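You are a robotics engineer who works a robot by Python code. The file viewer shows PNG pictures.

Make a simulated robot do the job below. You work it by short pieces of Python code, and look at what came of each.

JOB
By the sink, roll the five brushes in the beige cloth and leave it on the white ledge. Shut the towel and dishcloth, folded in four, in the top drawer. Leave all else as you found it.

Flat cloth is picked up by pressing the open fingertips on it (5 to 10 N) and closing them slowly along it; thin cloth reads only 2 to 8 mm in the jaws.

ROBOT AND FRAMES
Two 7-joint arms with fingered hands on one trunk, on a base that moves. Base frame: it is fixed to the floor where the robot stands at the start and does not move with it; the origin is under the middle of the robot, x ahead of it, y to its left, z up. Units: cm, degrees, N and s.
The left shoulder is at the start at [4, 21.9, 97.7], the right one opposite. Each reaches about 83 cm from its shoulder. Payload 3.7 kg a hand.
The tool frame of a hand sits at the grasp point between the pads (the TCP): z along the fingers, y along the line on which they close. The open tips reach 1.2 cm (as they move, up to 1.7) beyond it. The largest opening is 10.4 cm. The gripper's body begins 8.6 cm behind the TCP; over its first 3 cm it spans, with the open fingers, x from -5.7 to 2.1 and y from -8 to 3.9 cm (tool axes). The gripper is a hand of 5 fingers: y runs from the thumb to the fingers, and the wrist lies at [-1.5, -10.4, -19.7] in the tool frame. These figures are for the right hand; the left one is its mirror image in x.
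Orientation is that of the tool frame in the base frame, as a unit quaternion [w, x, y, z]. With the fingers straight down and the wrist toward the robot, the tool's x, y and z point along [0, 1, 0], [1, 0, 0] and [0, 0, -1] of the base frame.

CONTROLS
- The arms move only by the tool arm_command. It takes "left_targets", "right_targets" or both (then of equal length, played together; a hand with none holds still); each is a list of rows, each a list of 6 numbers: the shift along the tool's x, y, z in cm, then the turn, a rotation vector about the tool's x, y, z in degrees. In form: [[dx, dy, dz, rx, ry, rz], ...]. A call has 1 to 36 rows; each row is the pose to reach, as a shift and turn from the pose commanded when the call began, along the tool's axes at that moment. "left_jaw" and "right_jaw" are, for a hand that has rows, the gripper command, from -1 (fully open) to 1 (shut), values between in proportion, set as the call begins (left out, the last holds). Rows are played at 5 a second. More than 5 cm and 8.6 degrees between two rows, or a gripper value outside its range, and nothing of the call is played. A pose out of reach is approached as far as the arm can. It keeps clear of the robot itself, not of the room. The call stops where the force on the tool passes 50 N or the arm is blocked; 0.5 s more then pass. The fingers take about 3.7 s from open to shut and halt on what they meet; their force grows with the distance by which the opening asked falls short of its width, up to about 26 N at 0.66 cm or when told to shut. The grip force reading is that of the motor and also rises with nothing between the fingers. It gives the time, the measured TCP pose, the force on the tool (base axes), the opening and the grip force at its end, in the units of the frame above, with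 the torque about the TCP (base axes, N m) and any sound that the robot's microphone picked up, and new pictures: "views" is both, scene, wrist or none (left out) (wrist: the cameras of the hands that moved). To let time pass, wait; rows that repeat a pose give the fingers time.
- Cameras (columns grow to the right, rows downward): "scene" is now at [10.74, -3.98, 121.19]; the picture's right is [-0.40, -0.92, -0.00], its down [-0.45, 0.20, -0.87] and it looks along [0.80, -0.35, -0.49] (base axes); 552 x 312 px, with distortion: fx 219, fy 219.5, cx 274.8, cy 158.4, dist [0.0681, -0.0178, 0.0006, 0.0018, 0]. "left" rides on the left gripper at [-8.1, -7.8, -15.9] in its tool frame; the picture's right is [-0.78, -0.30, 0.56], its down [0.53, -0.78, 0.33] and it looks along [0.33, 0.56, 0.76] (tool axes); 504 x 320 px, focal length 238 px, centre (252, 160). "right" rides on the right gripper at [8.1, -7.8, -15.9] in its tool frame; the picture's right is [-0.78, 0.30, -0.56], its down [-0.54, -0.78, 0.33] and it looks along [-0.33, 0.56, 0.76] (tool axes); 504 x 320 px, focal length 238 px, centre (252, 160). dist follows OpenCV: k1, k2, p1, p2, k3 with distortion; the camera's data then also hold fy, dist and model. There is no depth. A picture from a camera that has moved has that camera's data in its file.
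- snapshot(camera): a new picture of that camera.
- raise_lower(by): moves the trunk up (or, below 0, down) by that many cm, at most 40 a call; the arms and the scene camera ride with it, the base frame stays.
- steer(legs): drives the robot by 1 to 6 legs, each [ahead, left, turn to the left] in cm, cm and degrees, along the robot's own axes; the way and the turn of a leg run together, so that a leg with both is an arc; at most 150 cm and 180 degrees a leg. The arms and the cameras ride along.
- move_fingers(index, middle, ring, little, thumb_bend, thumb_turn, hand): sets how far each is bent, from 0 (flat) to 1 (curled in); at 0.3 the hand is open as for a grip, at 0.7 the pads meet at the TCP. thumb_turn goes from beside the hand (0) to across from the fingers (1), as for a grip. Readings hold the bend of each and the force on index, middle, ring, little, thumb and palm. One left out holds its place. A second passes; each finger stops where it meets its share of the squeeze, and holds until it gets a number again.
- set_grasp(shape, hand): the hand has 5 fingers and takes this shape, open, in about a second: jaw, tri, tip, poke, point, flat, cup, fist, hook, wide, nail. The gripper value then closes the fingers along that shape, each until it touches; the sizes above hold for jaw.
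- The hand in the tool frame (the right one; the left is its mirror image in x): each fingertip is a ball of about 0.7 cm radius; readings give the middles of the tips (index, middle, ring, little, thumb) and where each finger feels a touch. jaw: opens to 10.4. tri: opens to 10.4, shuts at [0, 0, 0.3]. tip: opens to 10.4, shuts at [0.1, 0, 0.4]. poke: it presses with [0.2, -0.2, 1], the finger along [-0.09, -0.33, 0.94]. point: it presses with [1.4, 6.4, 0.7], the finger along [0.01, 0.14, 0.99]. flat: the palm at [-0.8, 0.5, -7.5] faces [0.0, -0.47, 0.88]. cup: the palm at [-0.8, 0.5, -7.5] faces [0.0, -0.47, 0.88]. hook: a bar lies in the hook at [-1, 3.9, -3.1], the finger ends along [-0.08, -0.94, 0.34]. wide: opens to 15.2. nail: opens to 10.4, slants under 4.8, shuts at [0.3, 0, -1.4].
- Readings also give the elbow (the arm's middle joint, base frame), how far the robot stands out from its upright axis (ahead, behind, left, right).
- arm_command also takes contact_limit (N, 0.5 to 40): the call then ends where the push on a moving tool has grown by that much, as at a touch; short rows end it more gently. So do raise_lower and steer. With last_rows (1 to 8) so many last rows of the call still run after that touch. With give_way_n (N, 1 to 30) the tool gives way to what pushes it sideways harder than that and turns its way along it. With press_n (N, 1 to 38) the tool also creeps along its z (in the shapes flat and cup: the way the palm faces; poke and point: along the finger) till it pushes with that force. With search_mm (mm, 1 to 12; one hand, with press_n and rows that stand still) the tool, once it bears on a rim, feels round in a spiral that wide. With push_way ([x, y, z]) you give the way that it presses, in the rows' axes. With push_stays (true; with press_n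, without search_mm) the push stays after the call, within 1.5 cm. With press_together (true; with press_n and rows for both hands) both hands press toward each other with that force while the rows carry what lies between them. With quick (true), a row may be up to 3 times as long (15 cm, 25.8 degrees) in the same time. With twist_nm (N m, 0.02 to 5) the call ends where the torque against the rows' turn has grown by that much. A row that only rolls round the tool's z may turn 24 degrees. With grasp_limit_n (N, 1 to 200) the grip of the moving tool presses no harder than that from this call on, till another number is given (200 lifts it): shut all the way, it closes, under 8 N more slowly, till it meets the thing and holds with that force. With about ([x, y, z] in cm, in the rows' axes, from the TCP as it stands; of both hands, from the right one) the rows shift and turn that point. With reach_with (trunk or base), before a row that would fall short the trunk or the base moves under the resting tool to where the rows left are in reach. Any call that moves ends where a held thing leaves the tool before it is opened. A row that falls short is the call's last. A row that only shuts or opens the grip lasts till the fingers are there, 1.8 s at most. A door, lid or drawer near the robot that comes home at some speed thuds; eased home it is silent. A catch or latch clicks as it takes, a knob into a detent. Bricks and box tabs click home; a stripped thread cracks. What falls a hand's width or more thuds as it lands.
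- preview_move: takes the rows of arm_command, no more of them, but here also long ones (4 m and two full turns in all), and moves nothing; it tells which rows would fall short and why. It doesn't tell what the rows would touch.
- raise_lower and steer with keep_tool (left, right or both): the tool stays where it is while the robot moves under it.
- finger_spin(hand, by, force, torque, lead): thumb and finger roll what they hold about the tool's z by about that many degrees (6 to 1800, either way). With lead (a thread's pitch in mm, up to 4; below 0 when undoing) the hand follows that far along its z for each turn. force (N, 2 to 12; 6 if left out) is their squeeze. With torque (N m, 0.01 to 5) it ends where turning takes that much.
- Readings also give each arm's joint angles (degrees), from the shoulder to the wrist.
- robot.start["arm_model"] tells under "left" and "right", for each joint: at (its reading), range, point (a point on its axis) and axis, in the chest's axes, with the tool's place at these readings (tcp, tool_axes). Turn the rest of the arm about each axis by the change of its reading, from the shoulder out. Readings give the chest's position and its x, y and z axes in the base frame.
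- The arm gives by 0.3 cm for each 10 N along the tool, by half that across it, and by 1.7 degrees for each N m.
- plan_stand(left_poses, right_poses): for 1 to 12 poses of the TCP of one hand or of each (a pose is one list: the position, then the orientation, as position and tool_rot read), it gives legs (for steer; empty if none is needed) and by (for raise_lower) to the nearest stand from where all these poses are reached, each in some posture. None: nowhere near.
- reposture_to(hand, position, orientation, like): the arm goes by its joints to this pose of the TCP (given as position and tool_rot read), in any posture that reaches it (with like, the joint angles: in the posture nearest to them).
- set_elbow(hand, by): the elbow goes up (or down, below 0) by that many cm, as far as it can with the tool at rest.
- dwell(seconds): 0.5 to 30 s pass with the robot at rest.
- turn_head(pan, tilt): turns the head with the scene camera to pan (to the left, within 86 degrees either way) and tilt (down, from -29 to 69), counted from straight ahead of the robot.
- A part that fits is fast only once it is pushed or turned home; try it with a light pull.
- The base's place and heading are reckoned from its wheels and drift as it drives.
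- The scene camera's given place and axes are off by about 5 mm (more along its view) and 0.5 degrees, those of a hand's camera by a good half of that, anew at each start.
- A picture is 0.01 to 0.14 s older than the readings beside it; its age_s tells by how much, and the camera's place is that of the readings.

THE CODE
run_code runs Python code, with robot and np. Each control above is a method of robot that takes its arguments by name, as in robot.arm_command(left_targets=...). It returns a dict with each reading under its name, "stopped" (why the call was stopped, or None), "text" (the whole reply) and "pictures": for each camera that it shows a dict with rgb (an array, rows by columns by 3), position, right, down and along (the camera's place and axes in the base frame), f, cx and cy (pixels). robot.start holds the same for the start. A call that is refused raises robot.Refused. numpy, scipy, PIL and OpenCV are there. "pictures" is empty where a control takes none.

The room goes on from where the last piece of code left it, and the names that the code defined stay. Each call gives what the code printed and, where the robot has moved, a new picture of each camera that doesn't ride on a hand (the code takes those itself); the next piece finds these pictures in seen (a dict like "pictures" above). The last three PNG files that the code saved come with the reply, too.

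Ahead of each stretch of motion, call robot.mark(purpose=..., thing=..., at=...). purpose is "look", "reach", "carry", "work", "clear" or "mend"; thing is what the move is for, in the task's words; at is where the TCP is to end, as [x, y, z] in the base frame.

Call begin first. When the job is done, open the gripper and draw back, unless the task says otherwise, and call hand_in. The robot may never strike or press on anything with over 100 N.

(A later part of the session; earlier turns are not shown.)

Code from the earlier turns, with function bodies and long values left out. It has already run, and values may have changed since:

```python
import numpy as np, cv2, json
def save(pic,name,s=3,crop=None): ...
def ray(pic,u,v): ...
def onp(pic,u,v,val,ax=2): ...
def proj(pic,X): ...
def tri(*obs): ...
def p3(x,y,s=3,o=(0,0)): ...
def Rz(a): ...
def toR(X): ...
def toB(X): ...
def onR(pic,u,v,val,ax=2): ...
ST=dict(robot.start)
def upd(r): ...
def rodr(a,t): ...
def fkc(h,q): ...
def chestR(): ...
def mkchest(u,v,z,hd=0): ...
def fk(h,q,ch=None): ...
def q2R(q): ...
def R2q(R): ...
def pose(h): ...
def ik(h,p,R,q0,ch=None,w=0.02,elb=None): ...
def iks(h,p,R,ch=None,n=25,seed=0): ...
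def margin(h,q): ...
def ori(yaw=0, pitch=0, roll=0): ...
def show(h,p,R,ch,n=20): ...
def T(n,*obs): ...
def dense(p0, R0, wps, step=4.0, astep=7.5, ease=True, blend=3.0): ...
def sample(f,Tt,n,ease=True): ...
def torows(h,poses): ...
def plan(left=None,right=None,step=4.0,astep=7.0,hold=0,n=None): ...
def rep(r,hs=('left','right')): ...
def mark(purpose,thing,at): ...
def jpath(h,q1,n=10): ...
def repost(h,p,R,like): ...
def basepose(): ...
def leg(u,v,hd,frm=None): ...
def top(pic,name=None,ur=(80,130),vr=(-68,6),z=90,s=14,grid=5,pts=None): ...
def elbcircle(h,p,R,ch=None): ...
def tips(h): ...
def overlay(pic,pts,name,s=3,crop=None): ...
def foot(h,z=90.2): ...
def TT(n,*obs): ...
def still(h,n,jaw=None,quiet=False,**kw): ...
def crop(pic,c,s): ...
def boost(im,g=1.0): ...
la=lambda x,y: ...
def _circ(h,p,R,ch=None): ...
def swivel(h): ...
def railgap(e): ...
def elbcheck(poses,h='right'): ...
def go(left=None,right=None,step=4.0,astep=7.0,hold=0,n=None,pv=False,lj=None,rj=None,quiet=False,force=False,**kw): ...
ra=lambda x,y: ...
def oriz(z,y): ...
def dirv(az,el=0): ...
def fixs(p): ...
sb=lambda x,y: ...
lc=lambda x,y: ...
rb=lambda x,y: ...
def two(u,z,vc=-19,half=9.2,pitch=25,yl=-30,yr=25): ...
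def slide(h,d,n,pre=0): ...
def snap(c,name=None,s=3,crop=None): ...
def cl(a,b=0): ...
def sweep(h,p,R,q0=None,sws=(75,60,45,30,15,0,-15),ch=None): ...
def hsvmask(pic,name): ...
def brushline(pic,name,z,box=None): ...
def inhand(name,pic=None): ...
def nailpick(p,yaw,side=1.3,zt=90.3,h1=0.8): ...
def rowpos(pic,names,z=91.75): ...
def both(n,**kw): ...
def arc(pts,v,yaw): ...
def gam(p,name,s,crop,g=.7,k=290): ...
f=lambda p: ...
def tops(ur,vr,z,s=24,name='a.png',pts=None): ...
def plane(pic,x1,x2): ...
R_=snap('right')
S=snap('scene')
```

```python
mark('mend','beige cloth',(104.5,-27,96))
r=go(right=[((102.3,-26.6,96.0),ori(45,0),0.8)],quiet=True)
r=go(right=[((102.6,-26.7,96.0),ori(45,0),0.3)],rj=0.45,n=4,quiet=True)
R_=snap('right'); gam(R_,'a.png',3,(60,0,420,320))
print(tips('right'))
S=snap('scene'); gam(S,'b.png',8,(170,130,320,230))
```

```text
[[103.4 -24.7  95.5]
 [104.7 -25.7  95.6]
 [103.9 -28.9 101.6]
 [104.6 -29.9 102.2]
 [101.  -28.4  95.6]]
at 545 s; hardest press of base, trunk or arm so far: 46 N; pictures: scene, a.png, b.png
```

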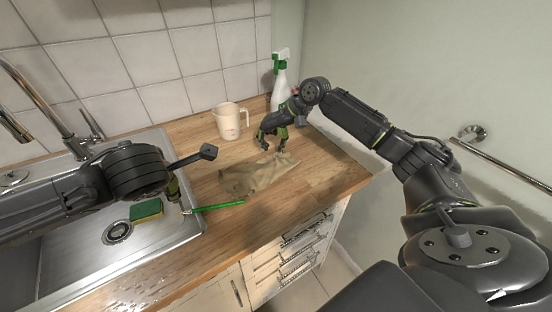

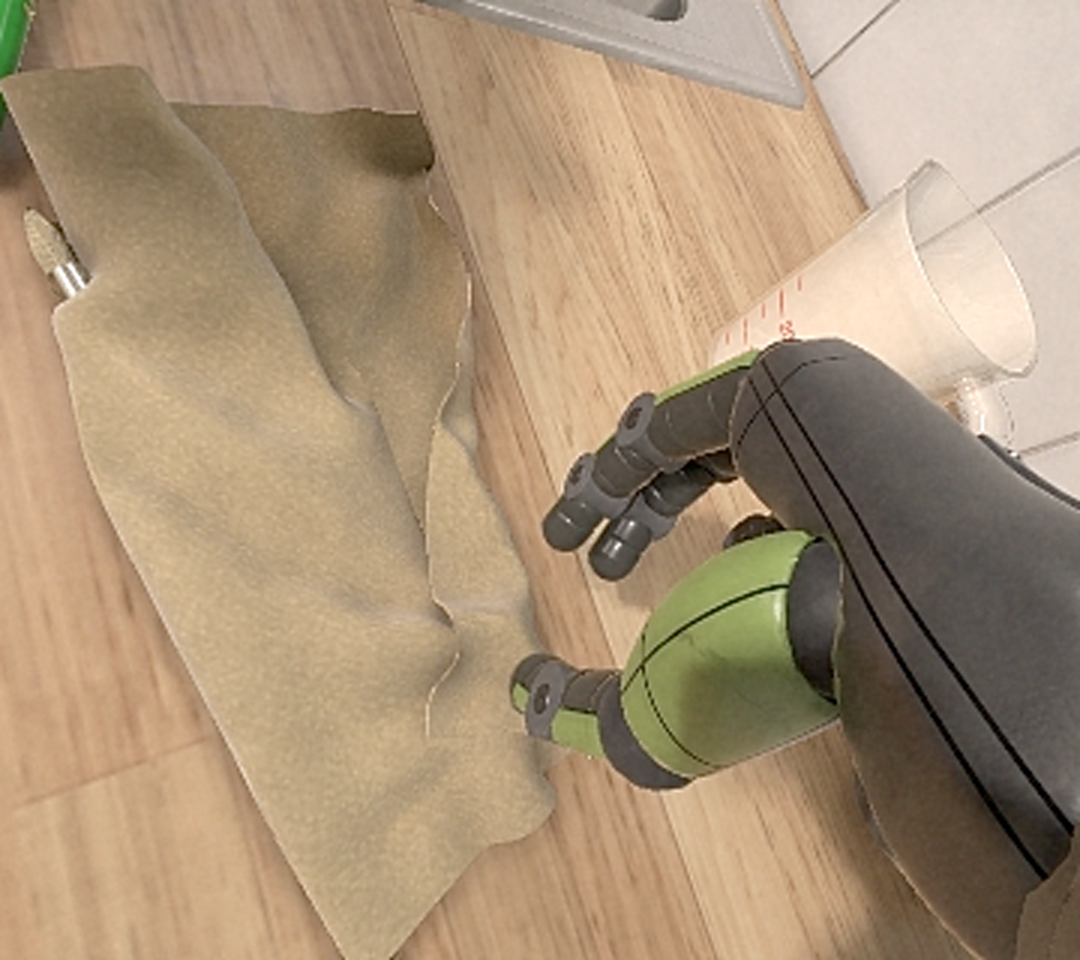

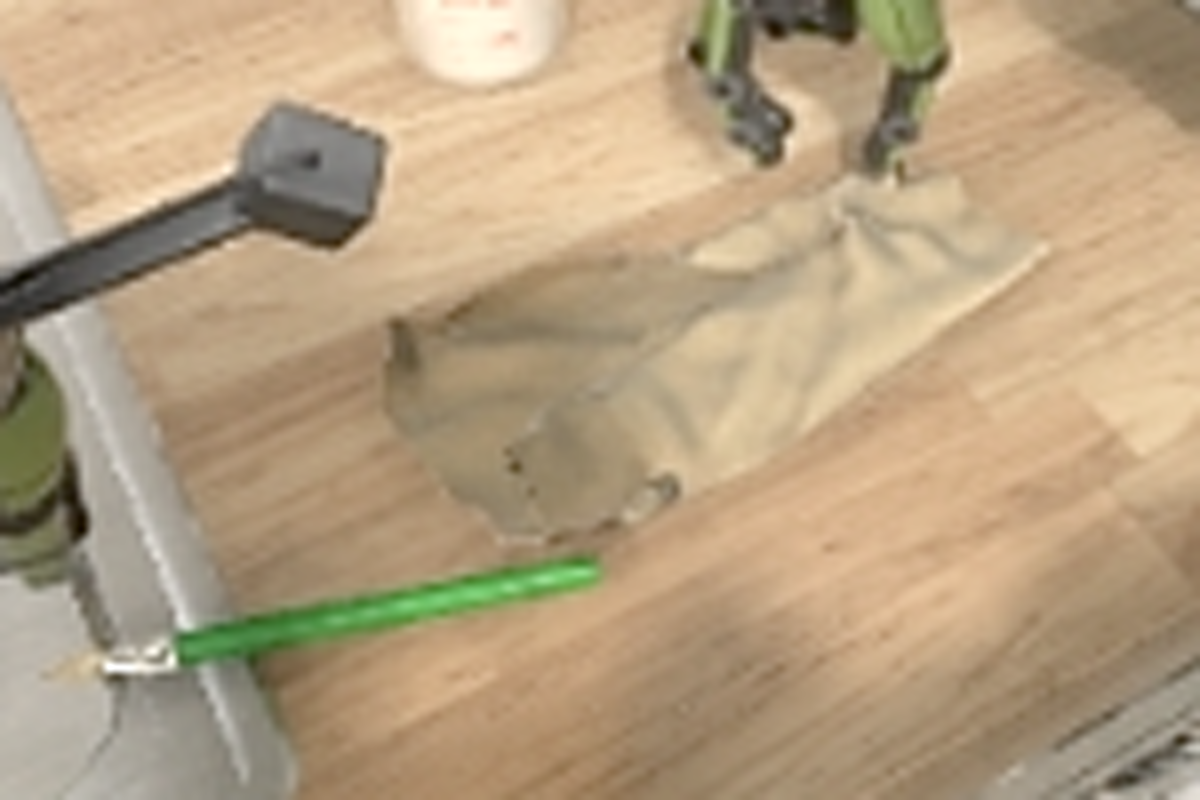

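```python
oR=(60,0); oS=(170,130)
for n,(x,y) in dict(hem1=(468,280),hem2=(440,420),hem3=(428,560),corner=(428,735),in1=(240,200),in2=(330,390),in3=(410,520),fold1=(478,450),fold2=(528,590),farL=(418,112),nearL=(5,75),inL=(135,68)).items():
    print(n,[onR(R_,*p3(x,y,3,oR),z)[:2].tolist() for z in (91.3,92.5,93.7)])
top(R_,'a.png',(88,112),(-36,-3),92.3,30)
top(S,'b.png',(88,112),(-36,8),92.3,24)
```

```text
hem1 [[106.53146297744021, -14.034754649316659], [105.63853799435847, -14.781310187060045], [104.74561301127672, -15.527865724803435]]
hem2 [[103.40943484356343, -19.496437805924096], [102.69854600356268, -19.92453889869593], [101.98765716356195, -20.35263999146776]]
hem3 [[101.38617655258125, -24.067275897571317], [100.7932578652997, -24.228865062464397], [100.20033917801815, -24.390454227357477]]
corner [[99.70081136045985, -29.004472258188144], [99.20616128771374, -28.878188237901355], [98.71151121496764, -28.75190421761457]]
in1 [[98.97294782468623, -11.189043060525162], [98.52073730246943, -12.101523548246908], [98.06852678025261, -13.01400403596865]]
in2 [[99.9667489293426, -18.025948910406026], [99.45659283062112, -18.539789822136875], [98.94643673189964, -19.053630733867728]]
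in3 [[101.21719474001749, -22.68383051670927], [100.63412887791588, -22.92608425299513], [100.05106301581428, -23.168337989280985]]
fold1 [[104.47513528120125, -20.777836424525123], [103.70210862916663, -21.131222988062458], [102.929081977132, -21.484609551599792]]
fold2 [[104.55877475009079, -25.94519650184029], [103.7808713302395, -25.997289720779488], [103.00296791038822, -26.049382939718683]]
farL [[106.9741935565792, -6.369406686716136], [106.05545427471648, -7.562905787633934], [105.13671499285375, -8.756404888551735]]
nearL [[93.57565267151662, -7.606040962596683], [93.43814232195096, -8.727435609508959], [93.30063197238532, -9.848830256421238]]
inL [[96.98917104553988, -6.5757570482644105], [96.65262862691606, -7.757224475433976], [96.31608620829222, -8.938691902603537]]
at 545 s; hardest press of base, trunk or arm so far: 46 N; pictures: a.png, b.png
```

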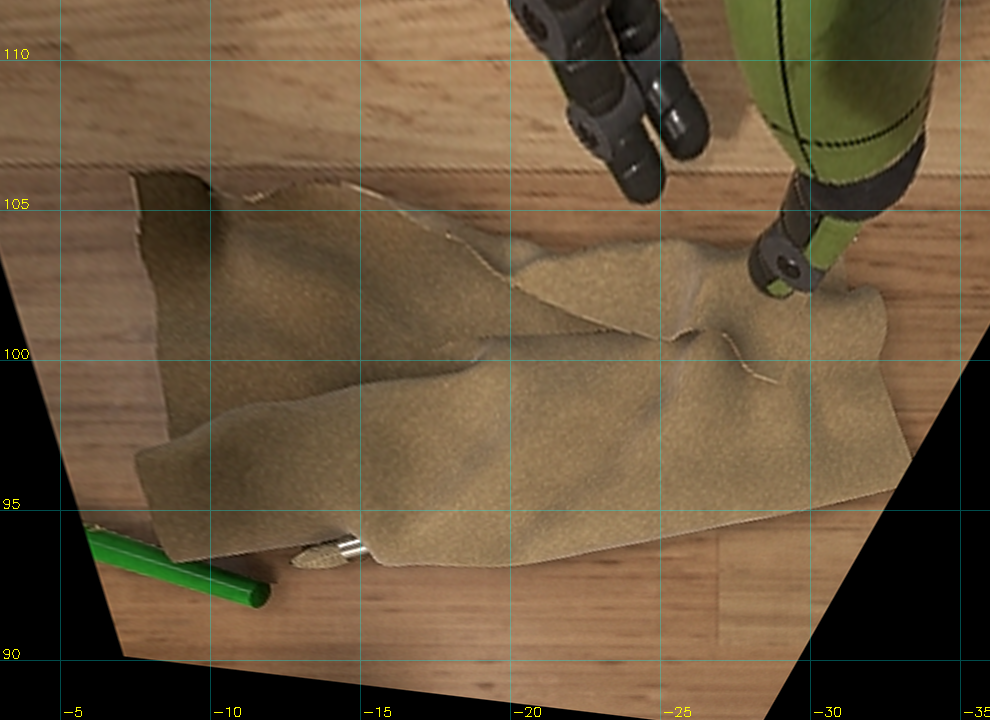

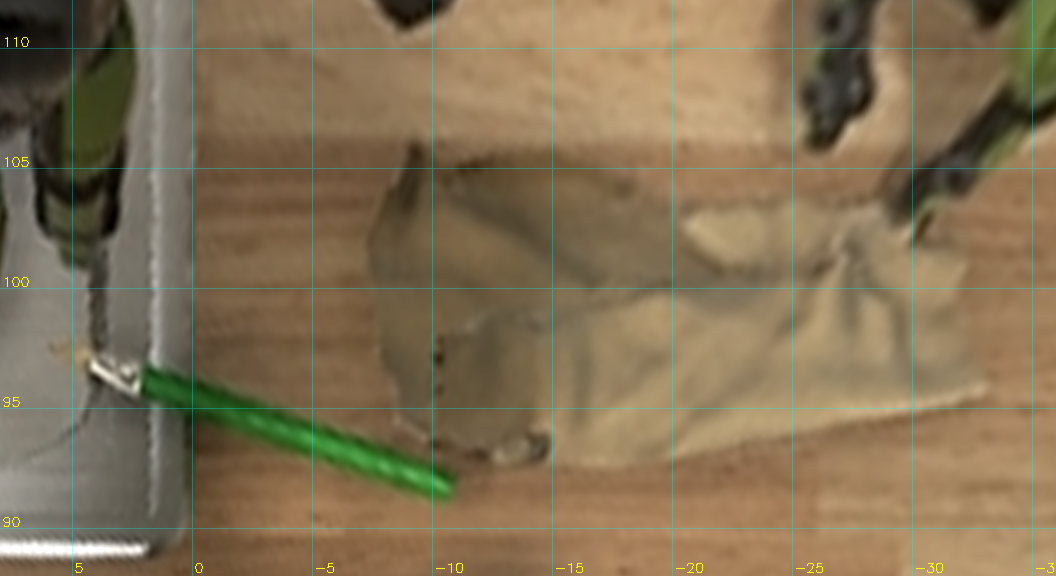

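```python
def tcp_for(h,ptip,R,tool_off): return np.array(ptip,float)-R@np.array(tool_off,float)
Rr=ori(30,-20); off=(0,2.85,0.35)
W=[((101.2,-18.6,95.3),2.5),((101.2,-18.6,92.6),1.2),((102.4,-23.8,92.5),1.0),((105.5,-26.0,92.4),1.0),((110.0,-27.8,92.3),1.0),((111.0,-28.0,95.5),1.5)]
wp=[(tcp_for('right',p,Rr,off),Rr,s) for p,s in W]
go(right=wp,pv=True)
mark('mend','beige cloth',wp[-1][0])
r=go(right=wp[:1],rj=0.17,quiet=True)
r=go(right=wp[1:],contact_limit=4)
R_=snap('right'); S=snap('scene')
gam(R_,'a.png',3,(0,0,360,320)); gam(S,'b.png',8,(170,130,320,230))
```

```text
swivel, rail gap now, with drift: (62, np.float64(10.4), np.float64(10.4))
24 rows: every row is in reach
t 554.6 stopped: None
  right [108.8 -29.2  96.7] z [-0.3, -0.17, -0.94] yaw 30 F [ 0.1 -0.3 -0.5] w 4.2 gf 0.1 ff [0.0, 0.0, 0.0, 0.1, 0.1, 0.0] elb [ 78.  -34.5 113. ] q [ 67.  38. -45.  58.  64. -88. -21.]
at 555 s; hardest press of base, trunk or arm so far: 46 N; pictures: scene, a.png, b.png
```

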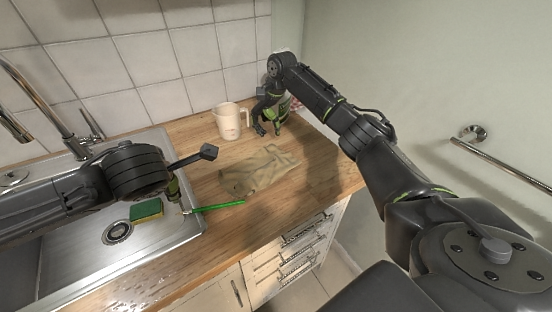

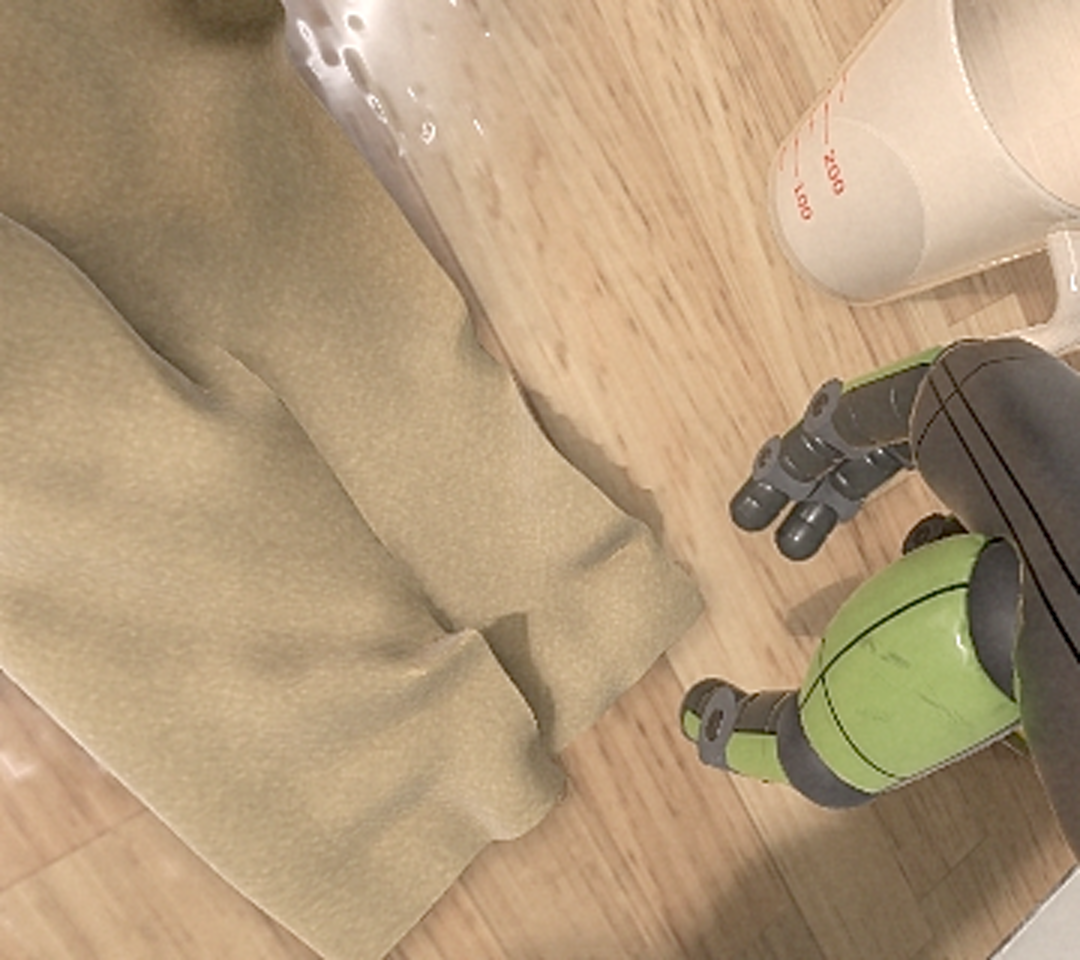

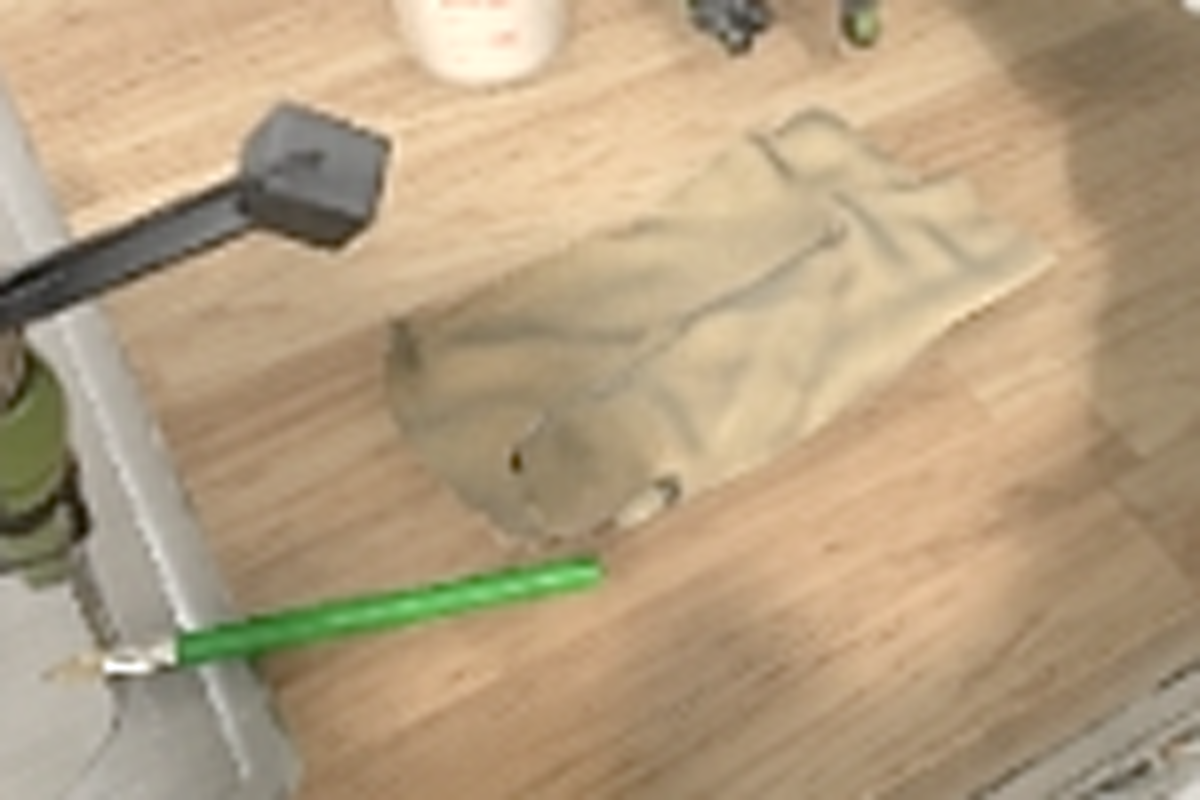

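```python
mark('mend','beige cloth',(96.2,-12.3,96.5))
r=go(left=[((96.2,-9,99),ori(-5,0)),((96.2,-12.3,96.8),ori(-5,0))],right=[((100,-31,98.5),ori(45,0))],lj=-0.05,hold=2)
print(tips('left'))
L=snap('left'); R_=snap('right'); S=snap('scene')
gam(L,'a.png',3,(130,20,490,320)); gam(R_,'b.png',3,(60,0,420,300))
tops((88,110),(-36,-4),93.5,s=24,name='c.png')
```

```text
t 556.6 stopped: None
  left [ 96.2 -12.3  96.8] z [-0.0, 0.0, -1.0] yaw -5 F [-1.3  0.4 -1.1] w 5.44 gf 0.0 ff [0.1, 0.0, 0.0, 0.0, 0.0, 0.1] elb [ 83.9  19.7 116.8] q [ 81. -11. -89.  80.  44. -88.  86.]
  right [100.  -31.1  98.5] z [-0.0, 0.0, -1.0] yaw 45 F [-0.3 -0.2  0.2] w 4.2 gf 0.1 ff [0.1, 0.0, 0.1, 0.1, 0.0, 0.0] elb [ 65.3 -43.9 111.5] q [ 43.  63. -30.  90.  88. -74. -32.]
[[ 99.5 -13.5  96.4]
 [ 99.6 -11.8  96.4]
 [ 95.6  -9.8 102.4]
 [ 95.7  -8.6 103.1]
 [ 92.7 -12.   96.6]]
at 557 s; hardest press of base, trunk or arm so far: 46 N; pictures: scene, a.png, b.png, c.png
```

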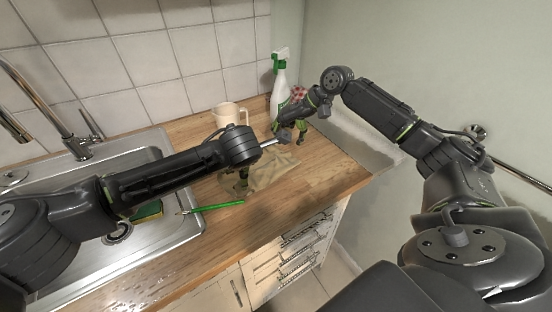

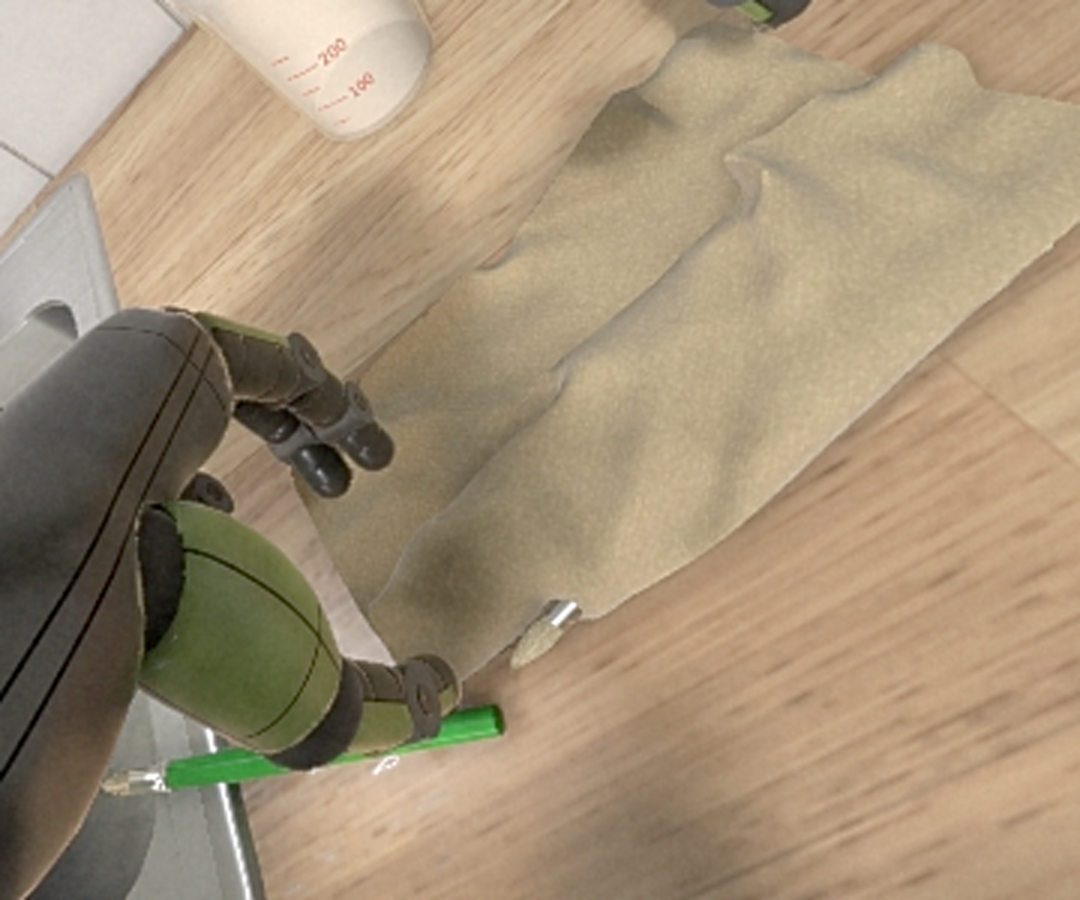

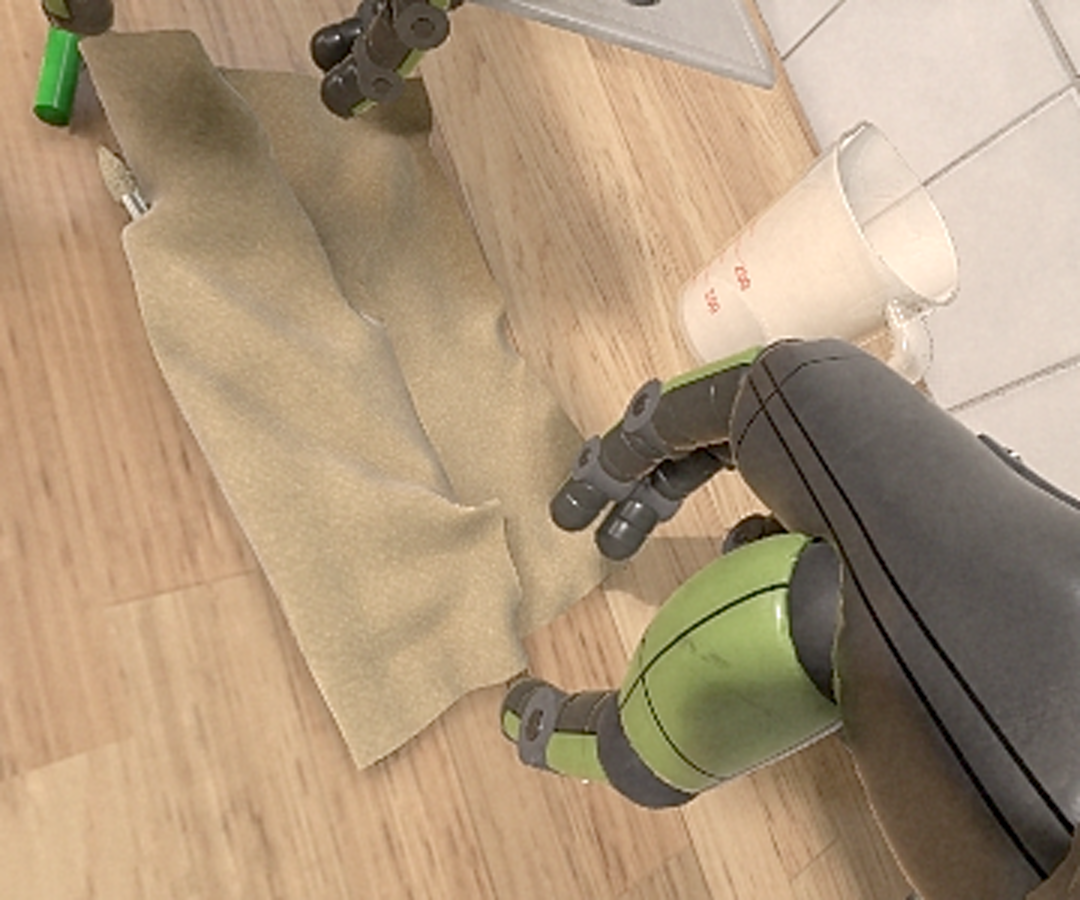

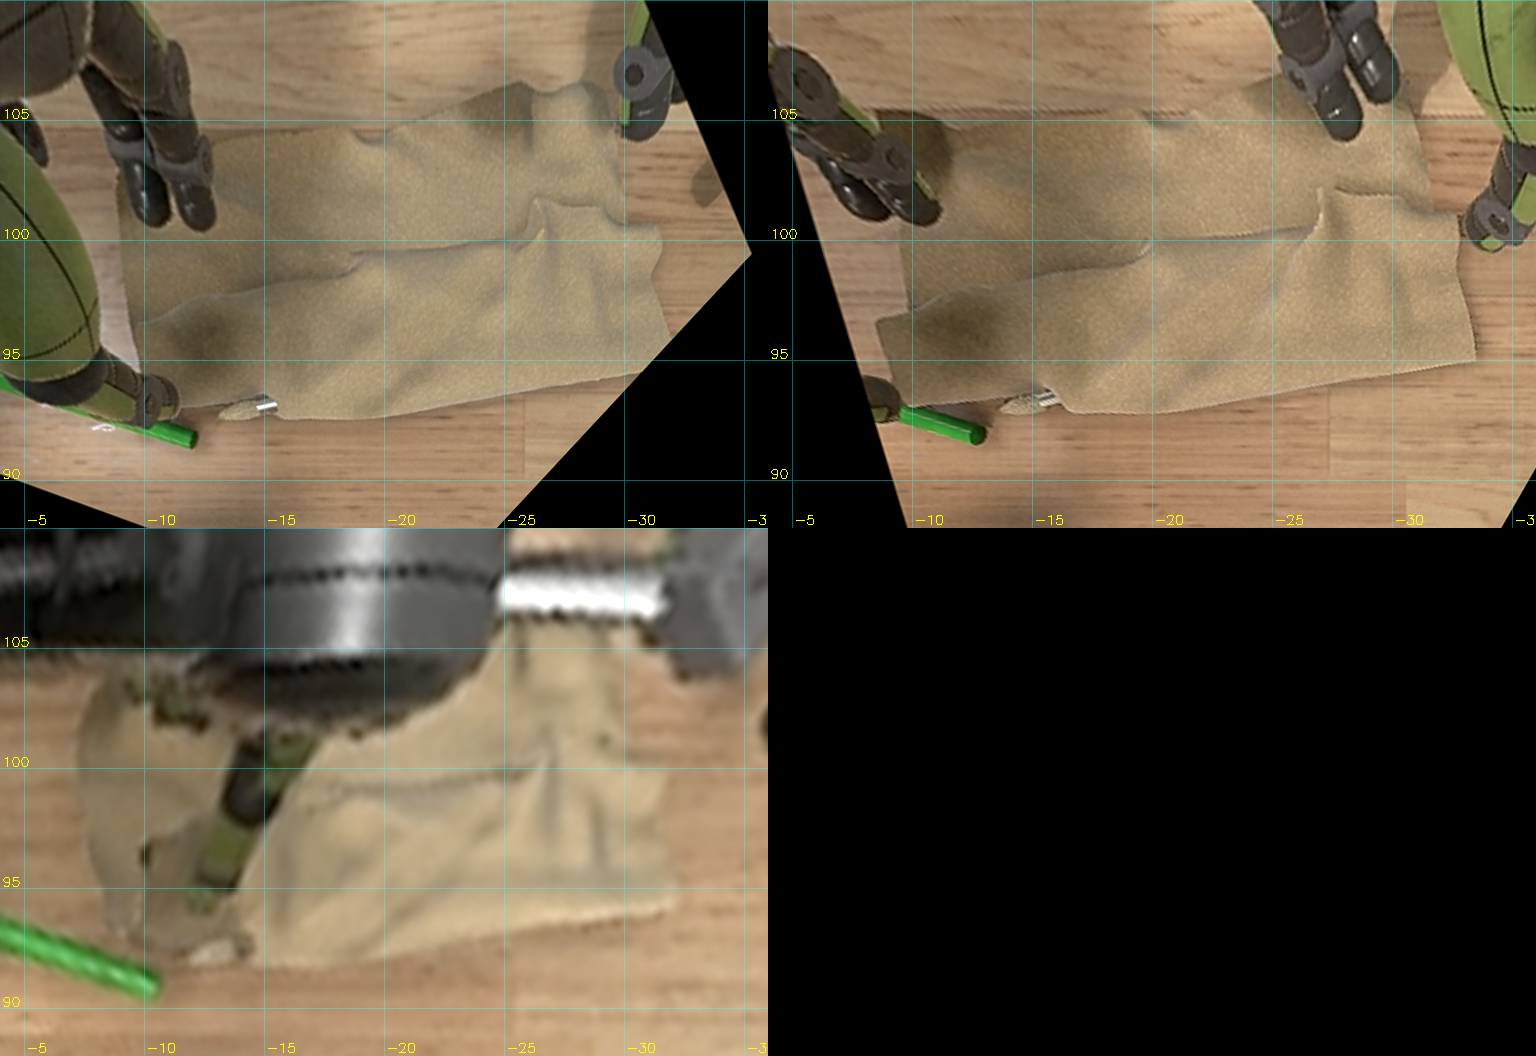

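```python
mark('mend','beige cloth',(96.0,-11.9,93.6))
r=go(left=[((96.0,-11.9,93.6),ori(-5,0),1.0)],quiet=True)
r=still('left',8,jaw=1,grasp_limit_n=9)
L=snap('left'); R_=snap('right')
gam(L,'a.png',4,(150,80,400,300)); gam(R_,'b.png',4,(40,0,290,200))
```

```text
t 562.0 stopped: None
  left [ 96.1 -11.9  93.5] z [0.0, -0.0, -1.0] yaw -5 F [-1.2  0.6 -0.7] w 0.0 gf 8.8 ff [0.1, 0.0, 0.1, 0.0, 0.0, 0.0] elb [ 83.6  20.1 114.8] q [ 77. -10. -92.  80.  40. -85.  88.]
at 562 s; hardest press of base, trunk or arm so far: 46 N; pictures: scene, a.png, b.png
```

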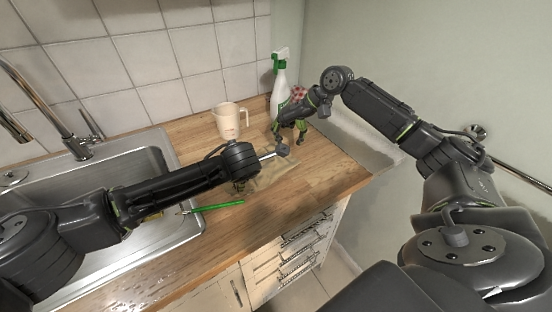

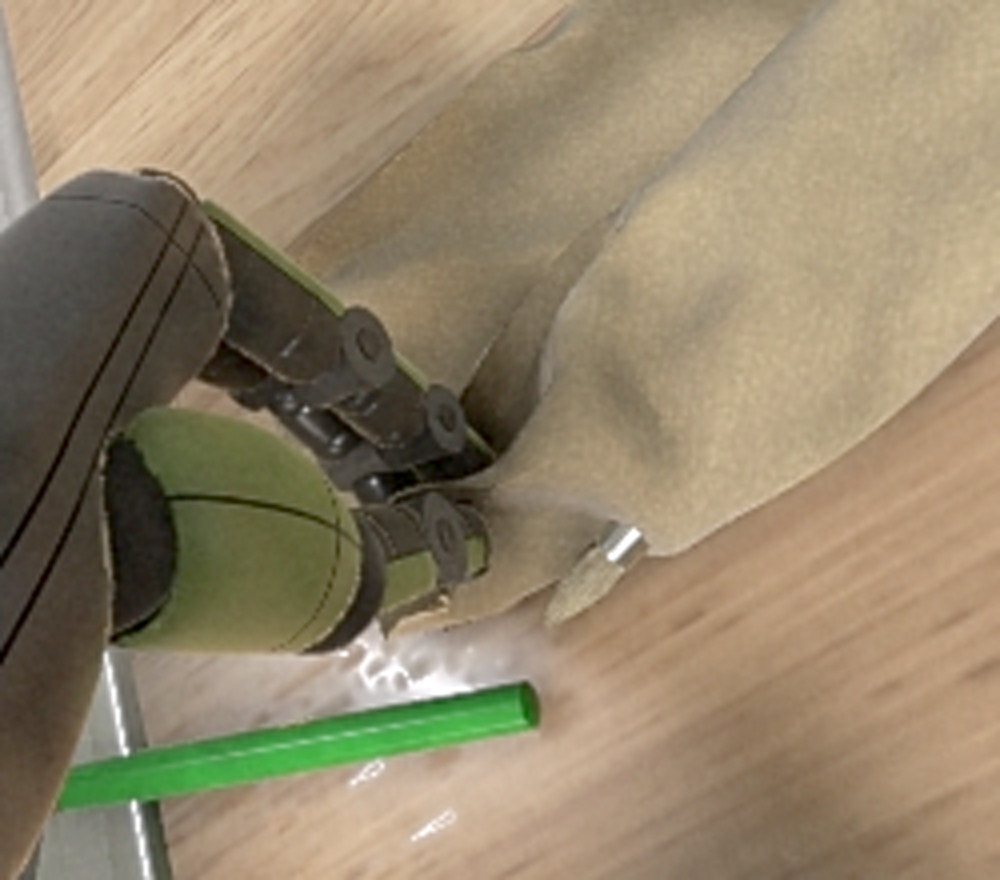

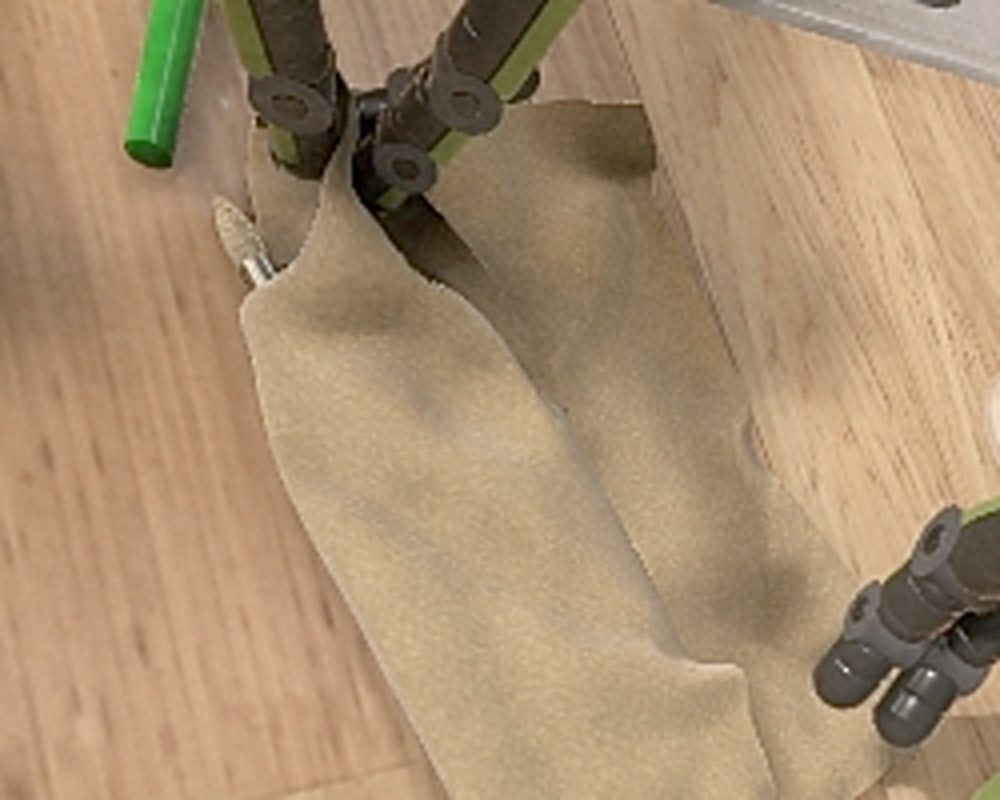

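```python
mark('mend','beige cloth',(91.5,-13.5,96.5))
r=go(left=[((94.8,-12.3,96.5),ori(-5,0),0.8),((91.5,-13.5,96.5),ori(-5,5),0.8)])
L=snap('left'); R_=snap('right')
gam(L,'a.png',3,(130,20,490,320)); gam(R_,'b.png',3,(0,0,360,300))
```

```text
t 564.4 stopped: None
  left [ 91.4 -13.5  96.5] z [0.08, -0.01, -1.0] yaw -5 F [-0.9  0.5 -0.7] w 0.0 gf 9.0 ff [0.0, 0.0, 0.0, 0.0, 0.1, 0.1] elb [ 83.4  18.5 116.1] q [ 79. -13. -93.  88.  38. -94.  95.]
at 565 s; hardest press of base, trunk or arm so far: 46 N; pictures: scene, a.png, b.png
```

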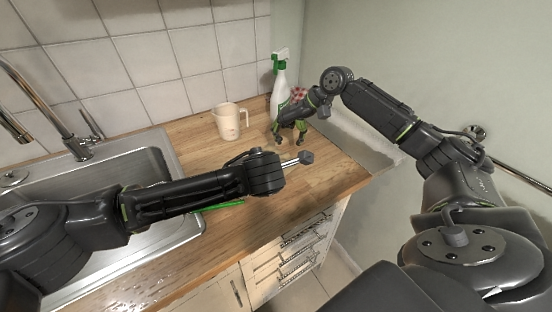

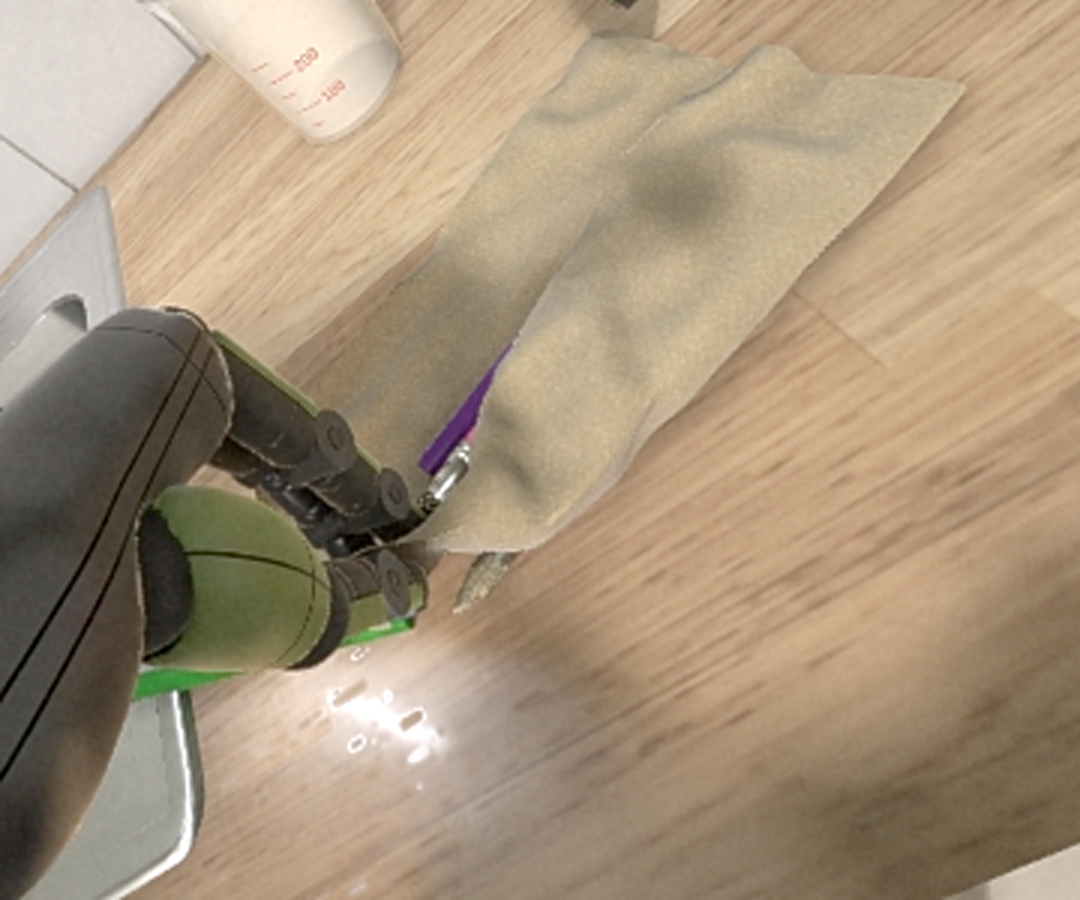

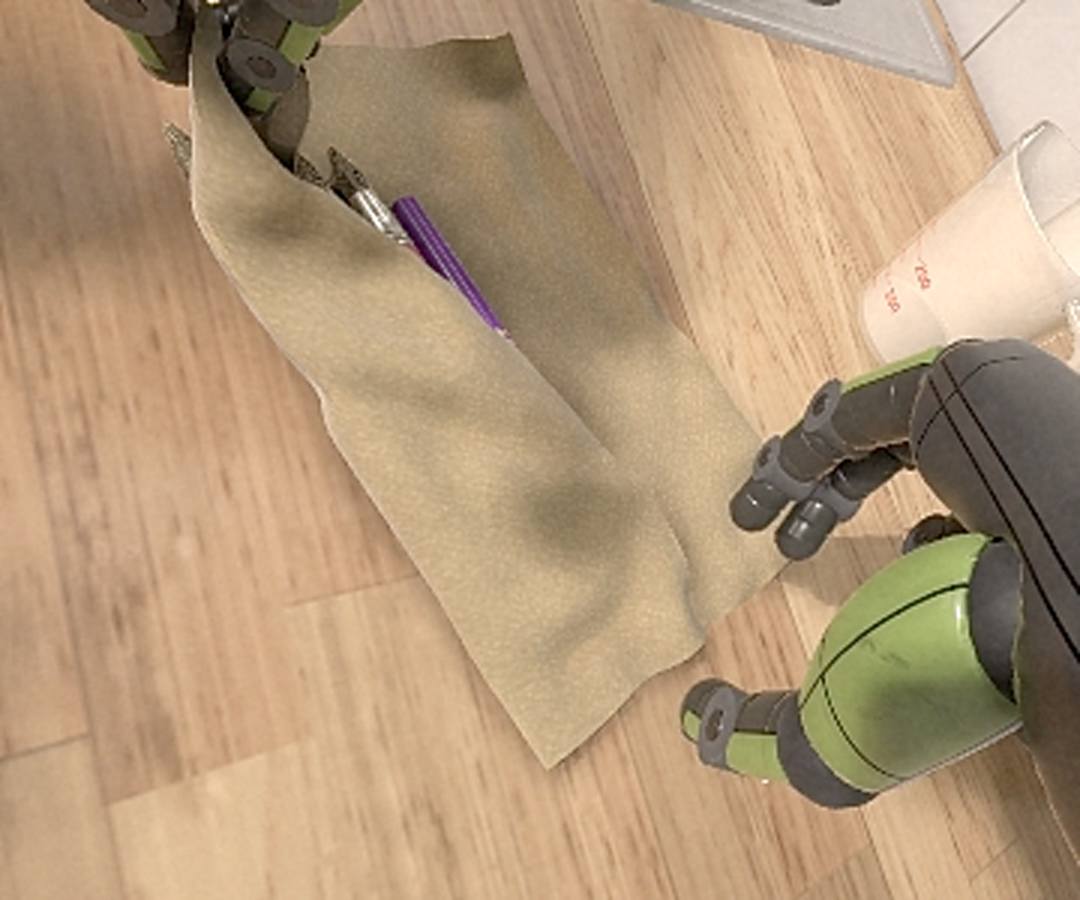

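```python
for n,(x,y) in dict(purpleTail=(403,203),purple2=(503,330),pinkTip=(333,150),pinkJ=(405,243),xTip=(297,157),hemA=(510,340),hemB=(610,450),hemC=(685,560),hemD=(703,645),nearR=(552,768),pierceTip=(168,125)).items():
    print(n,[np.round(onR(R_,*p3(x,y,3,(0,0)),z)[:2],1).tolist() for z in (91.9,93,94,95)])
TT('purple tail',(L,*p3(427,467,3,(130,20))),(R_,*p3(403,203,3,(0,0))))
mark('mend','beige cloth',(98.4,-25,96))
r=go(left=[((91.4,-13.2,96.8),ori(-25,5))],right=[((98.6,-25.3,96.3),ori(38,0))],step=2.5)
L=snap('left'); R_=snap('right')
gam(L,'a.png',3,(130,0,504,300)); gam(R_,'b.png',3,(60,0,420,300))
```

```text
purpleTail [[96.5, -14.2], [96.1, -15.0], [95.8, -15.7], [95.4, -16.5]]
purple2 [[98.6, -19.2], [98.1, -19.8], [97.7, -20.3], [97.2, -20.8]]
pinkTip [[94.8, -12.2], [94.5, -13.2], [94.2, -14.0], [93.9, -14.8]]
pinkJ [[96.2, -15.8], [95.8, -16.5], [95.5, -17.2], [95.1, -17.9]]
xTip [[93.6, -12.7], [93.4, -13.6], [93.2, -14.4], [93.0, -15.2]]
hemA [[98.7, -19.6], [98.2, -20.2], [97.8, -20.7], [97.3, -21.2]]
hemB [[101.1, -24.2], [100.5, -24.6], [100.0, -24.9], [99.4, -25.2]]
hemC [[102.6, -28.9], [102.0, -29.0], [101.3, -29.1], [100.7, -29.2]]
hemD [[102.2, -32.0], [101.5, -32.0], [100.9, -31.9], [100.3, -31.9]]
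nearR [[95.9, -33.7], [95.5, -33.6], [95.2, -33.5], [94.9, -33.4]]
pierceTip [[90.5, -12.0], [90.4, -12.9], [90.3, -13.8], [90.2, -14.6]]
purple tail [ 96.4 -14.1  91.5] [0.2, 0.2]
t 565.9 stopped: None
  left [ 91.5 -13.2  96.8] z [0.08, -0.04, -1.0] yaw -25 F [-1.3  0.2 -1. ] w 0.0 gf 8.9 ff [0.0, 0.1, 0.1, 0.1, 0.0, 0.0] elb [ 84.5  22.6 116.9] q [ 81.  -5. -93.  96.  39. -80.  81.]
  right [ 98.6 -25.2  96.4] z [-0.0, 0.0, -1.0] yaw 38 F [0.2 0.  0.4] w 4.2 gf 0.1 ff [0.0, 0.1, 0.0, 0.0, 0.0, 0.1] elb [ 64.6 -43.7 110.3] q [ 38.  62. -32. 102.  78. -67. -12.]
at 566 s; hardest press of base, trunk or arm so far: 46 N; pictures: scene, a.png, b.png
```

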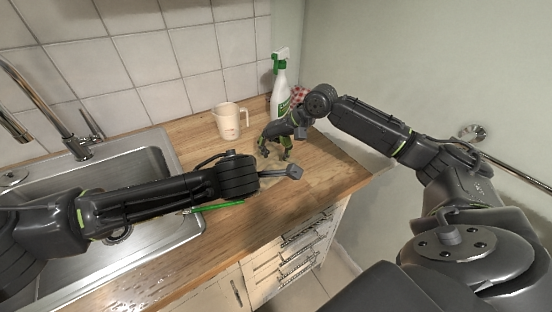

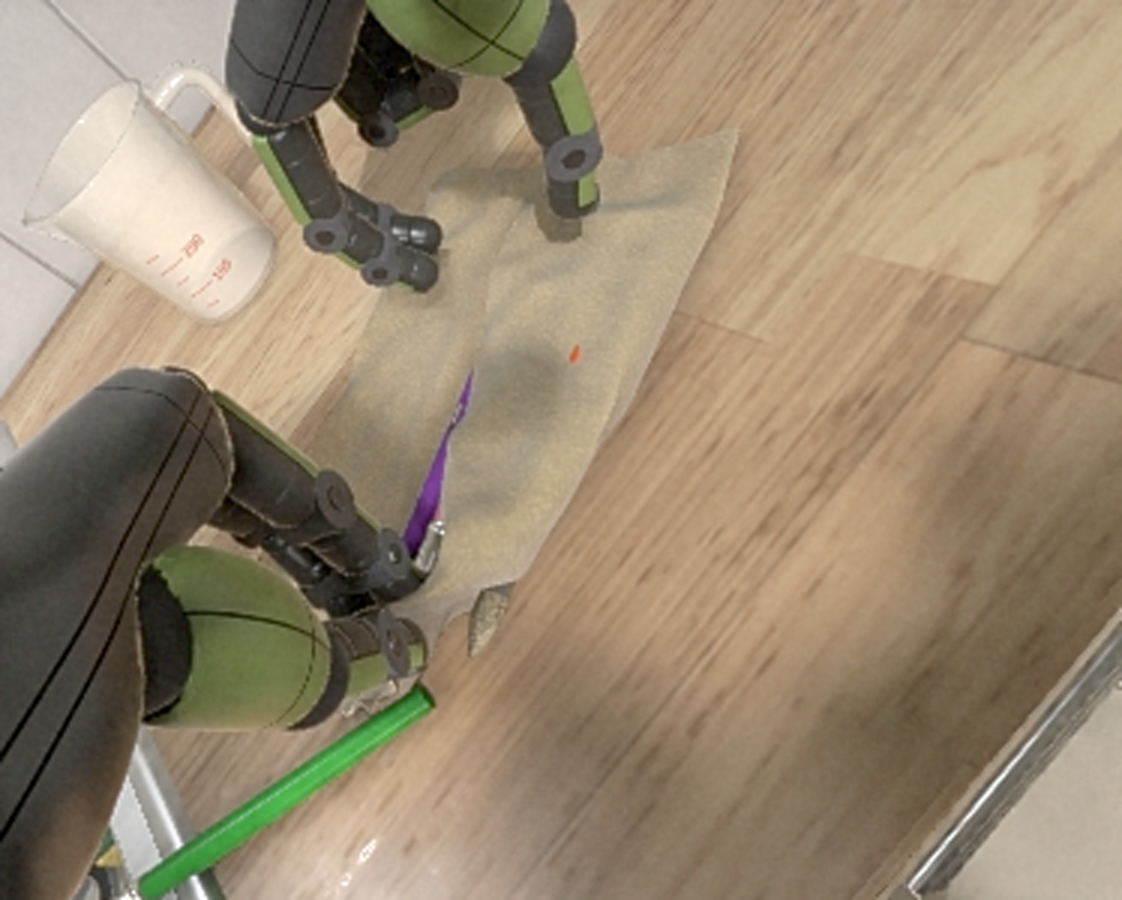

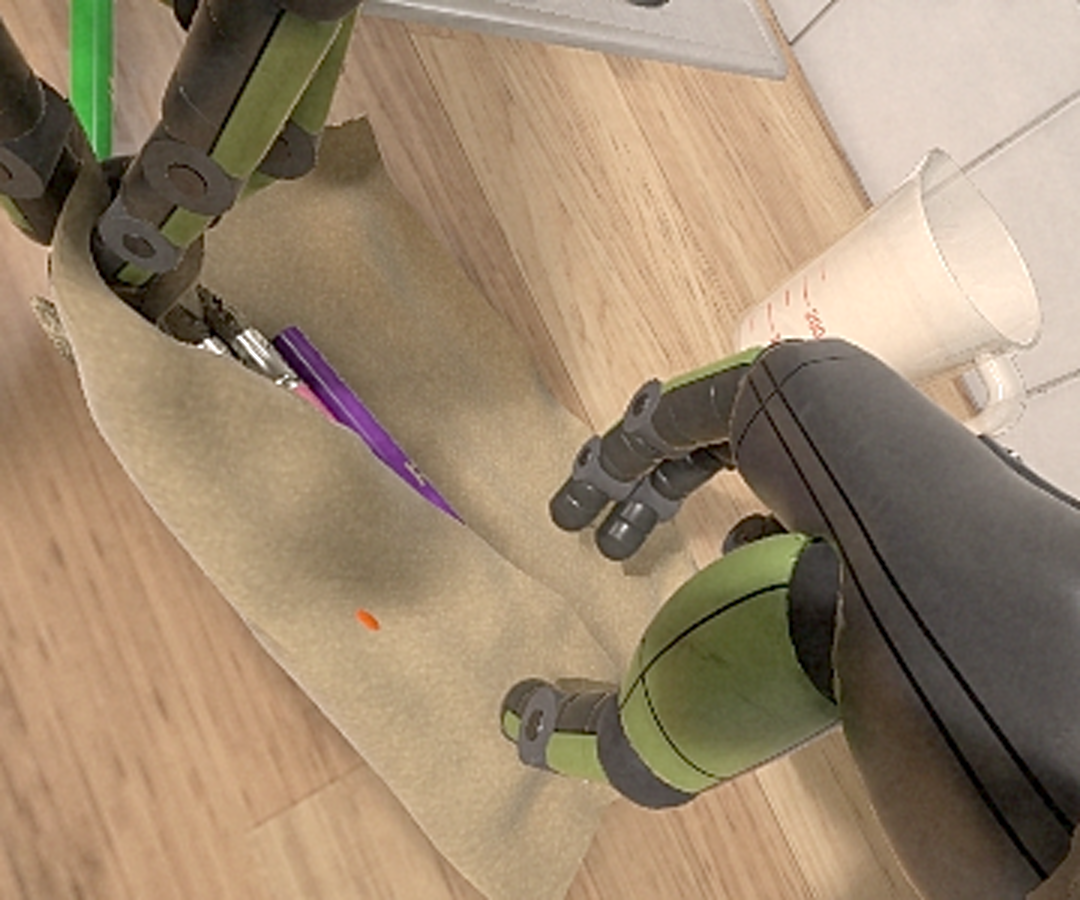

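```python
Rr=ori(48,-12); off=(0,2.85,0.35)
W=[((99.2,-19.3,95.2),2.0),((98.6,-19.8,93.55),1.0),((96.6,-21.4,93.7),0.9),((96.0,-24.5,94.8),1.0),((95.8,-27.0,95.5),1.0)]
wp=[(tcp_for('right',p,Rr,off),Rr,s) for p,s in W]
go(left=[((91.2,-12.8,96.9),ori(-38,5))],right=wp[:1],pv=True)
mark('mend','beige cloth',wp[-1][0])
r=go(left=[((91.2,-12.8,96.9),ori(-38,5))],right=wp[:1],quiet=True)
r=go(right=wp[1:3])
L=snap('left'); R_=snap('right')
gam(L,'a.png',3,(130,0,504,300)); gam(R_,'b.png',3,(60,0,420,300))
```

```text
swivel, rail gap now, with drift: (68, np.float64(8.3), np.float64(8.3))
4 rows: every row is in reach
t 568.9 stopped: None
  right [ 94.8 -23.4  94.6] z [-0.14, -0.15, -0.98] yaw 48 F [ 0.3  0.  -0.1] w 4.2 gf 0.1 ff [0.1, 0.1, 0.1, 0.0, 0.1, 0.1] elb [ 66.5 -42.7 109.9] q [ 43.  59. -38. 105.  77. -80. -15.]
at 569 s; hardest press of base, trunk or arm so far: 46 N; pictures: scene, a.png, b.png
```

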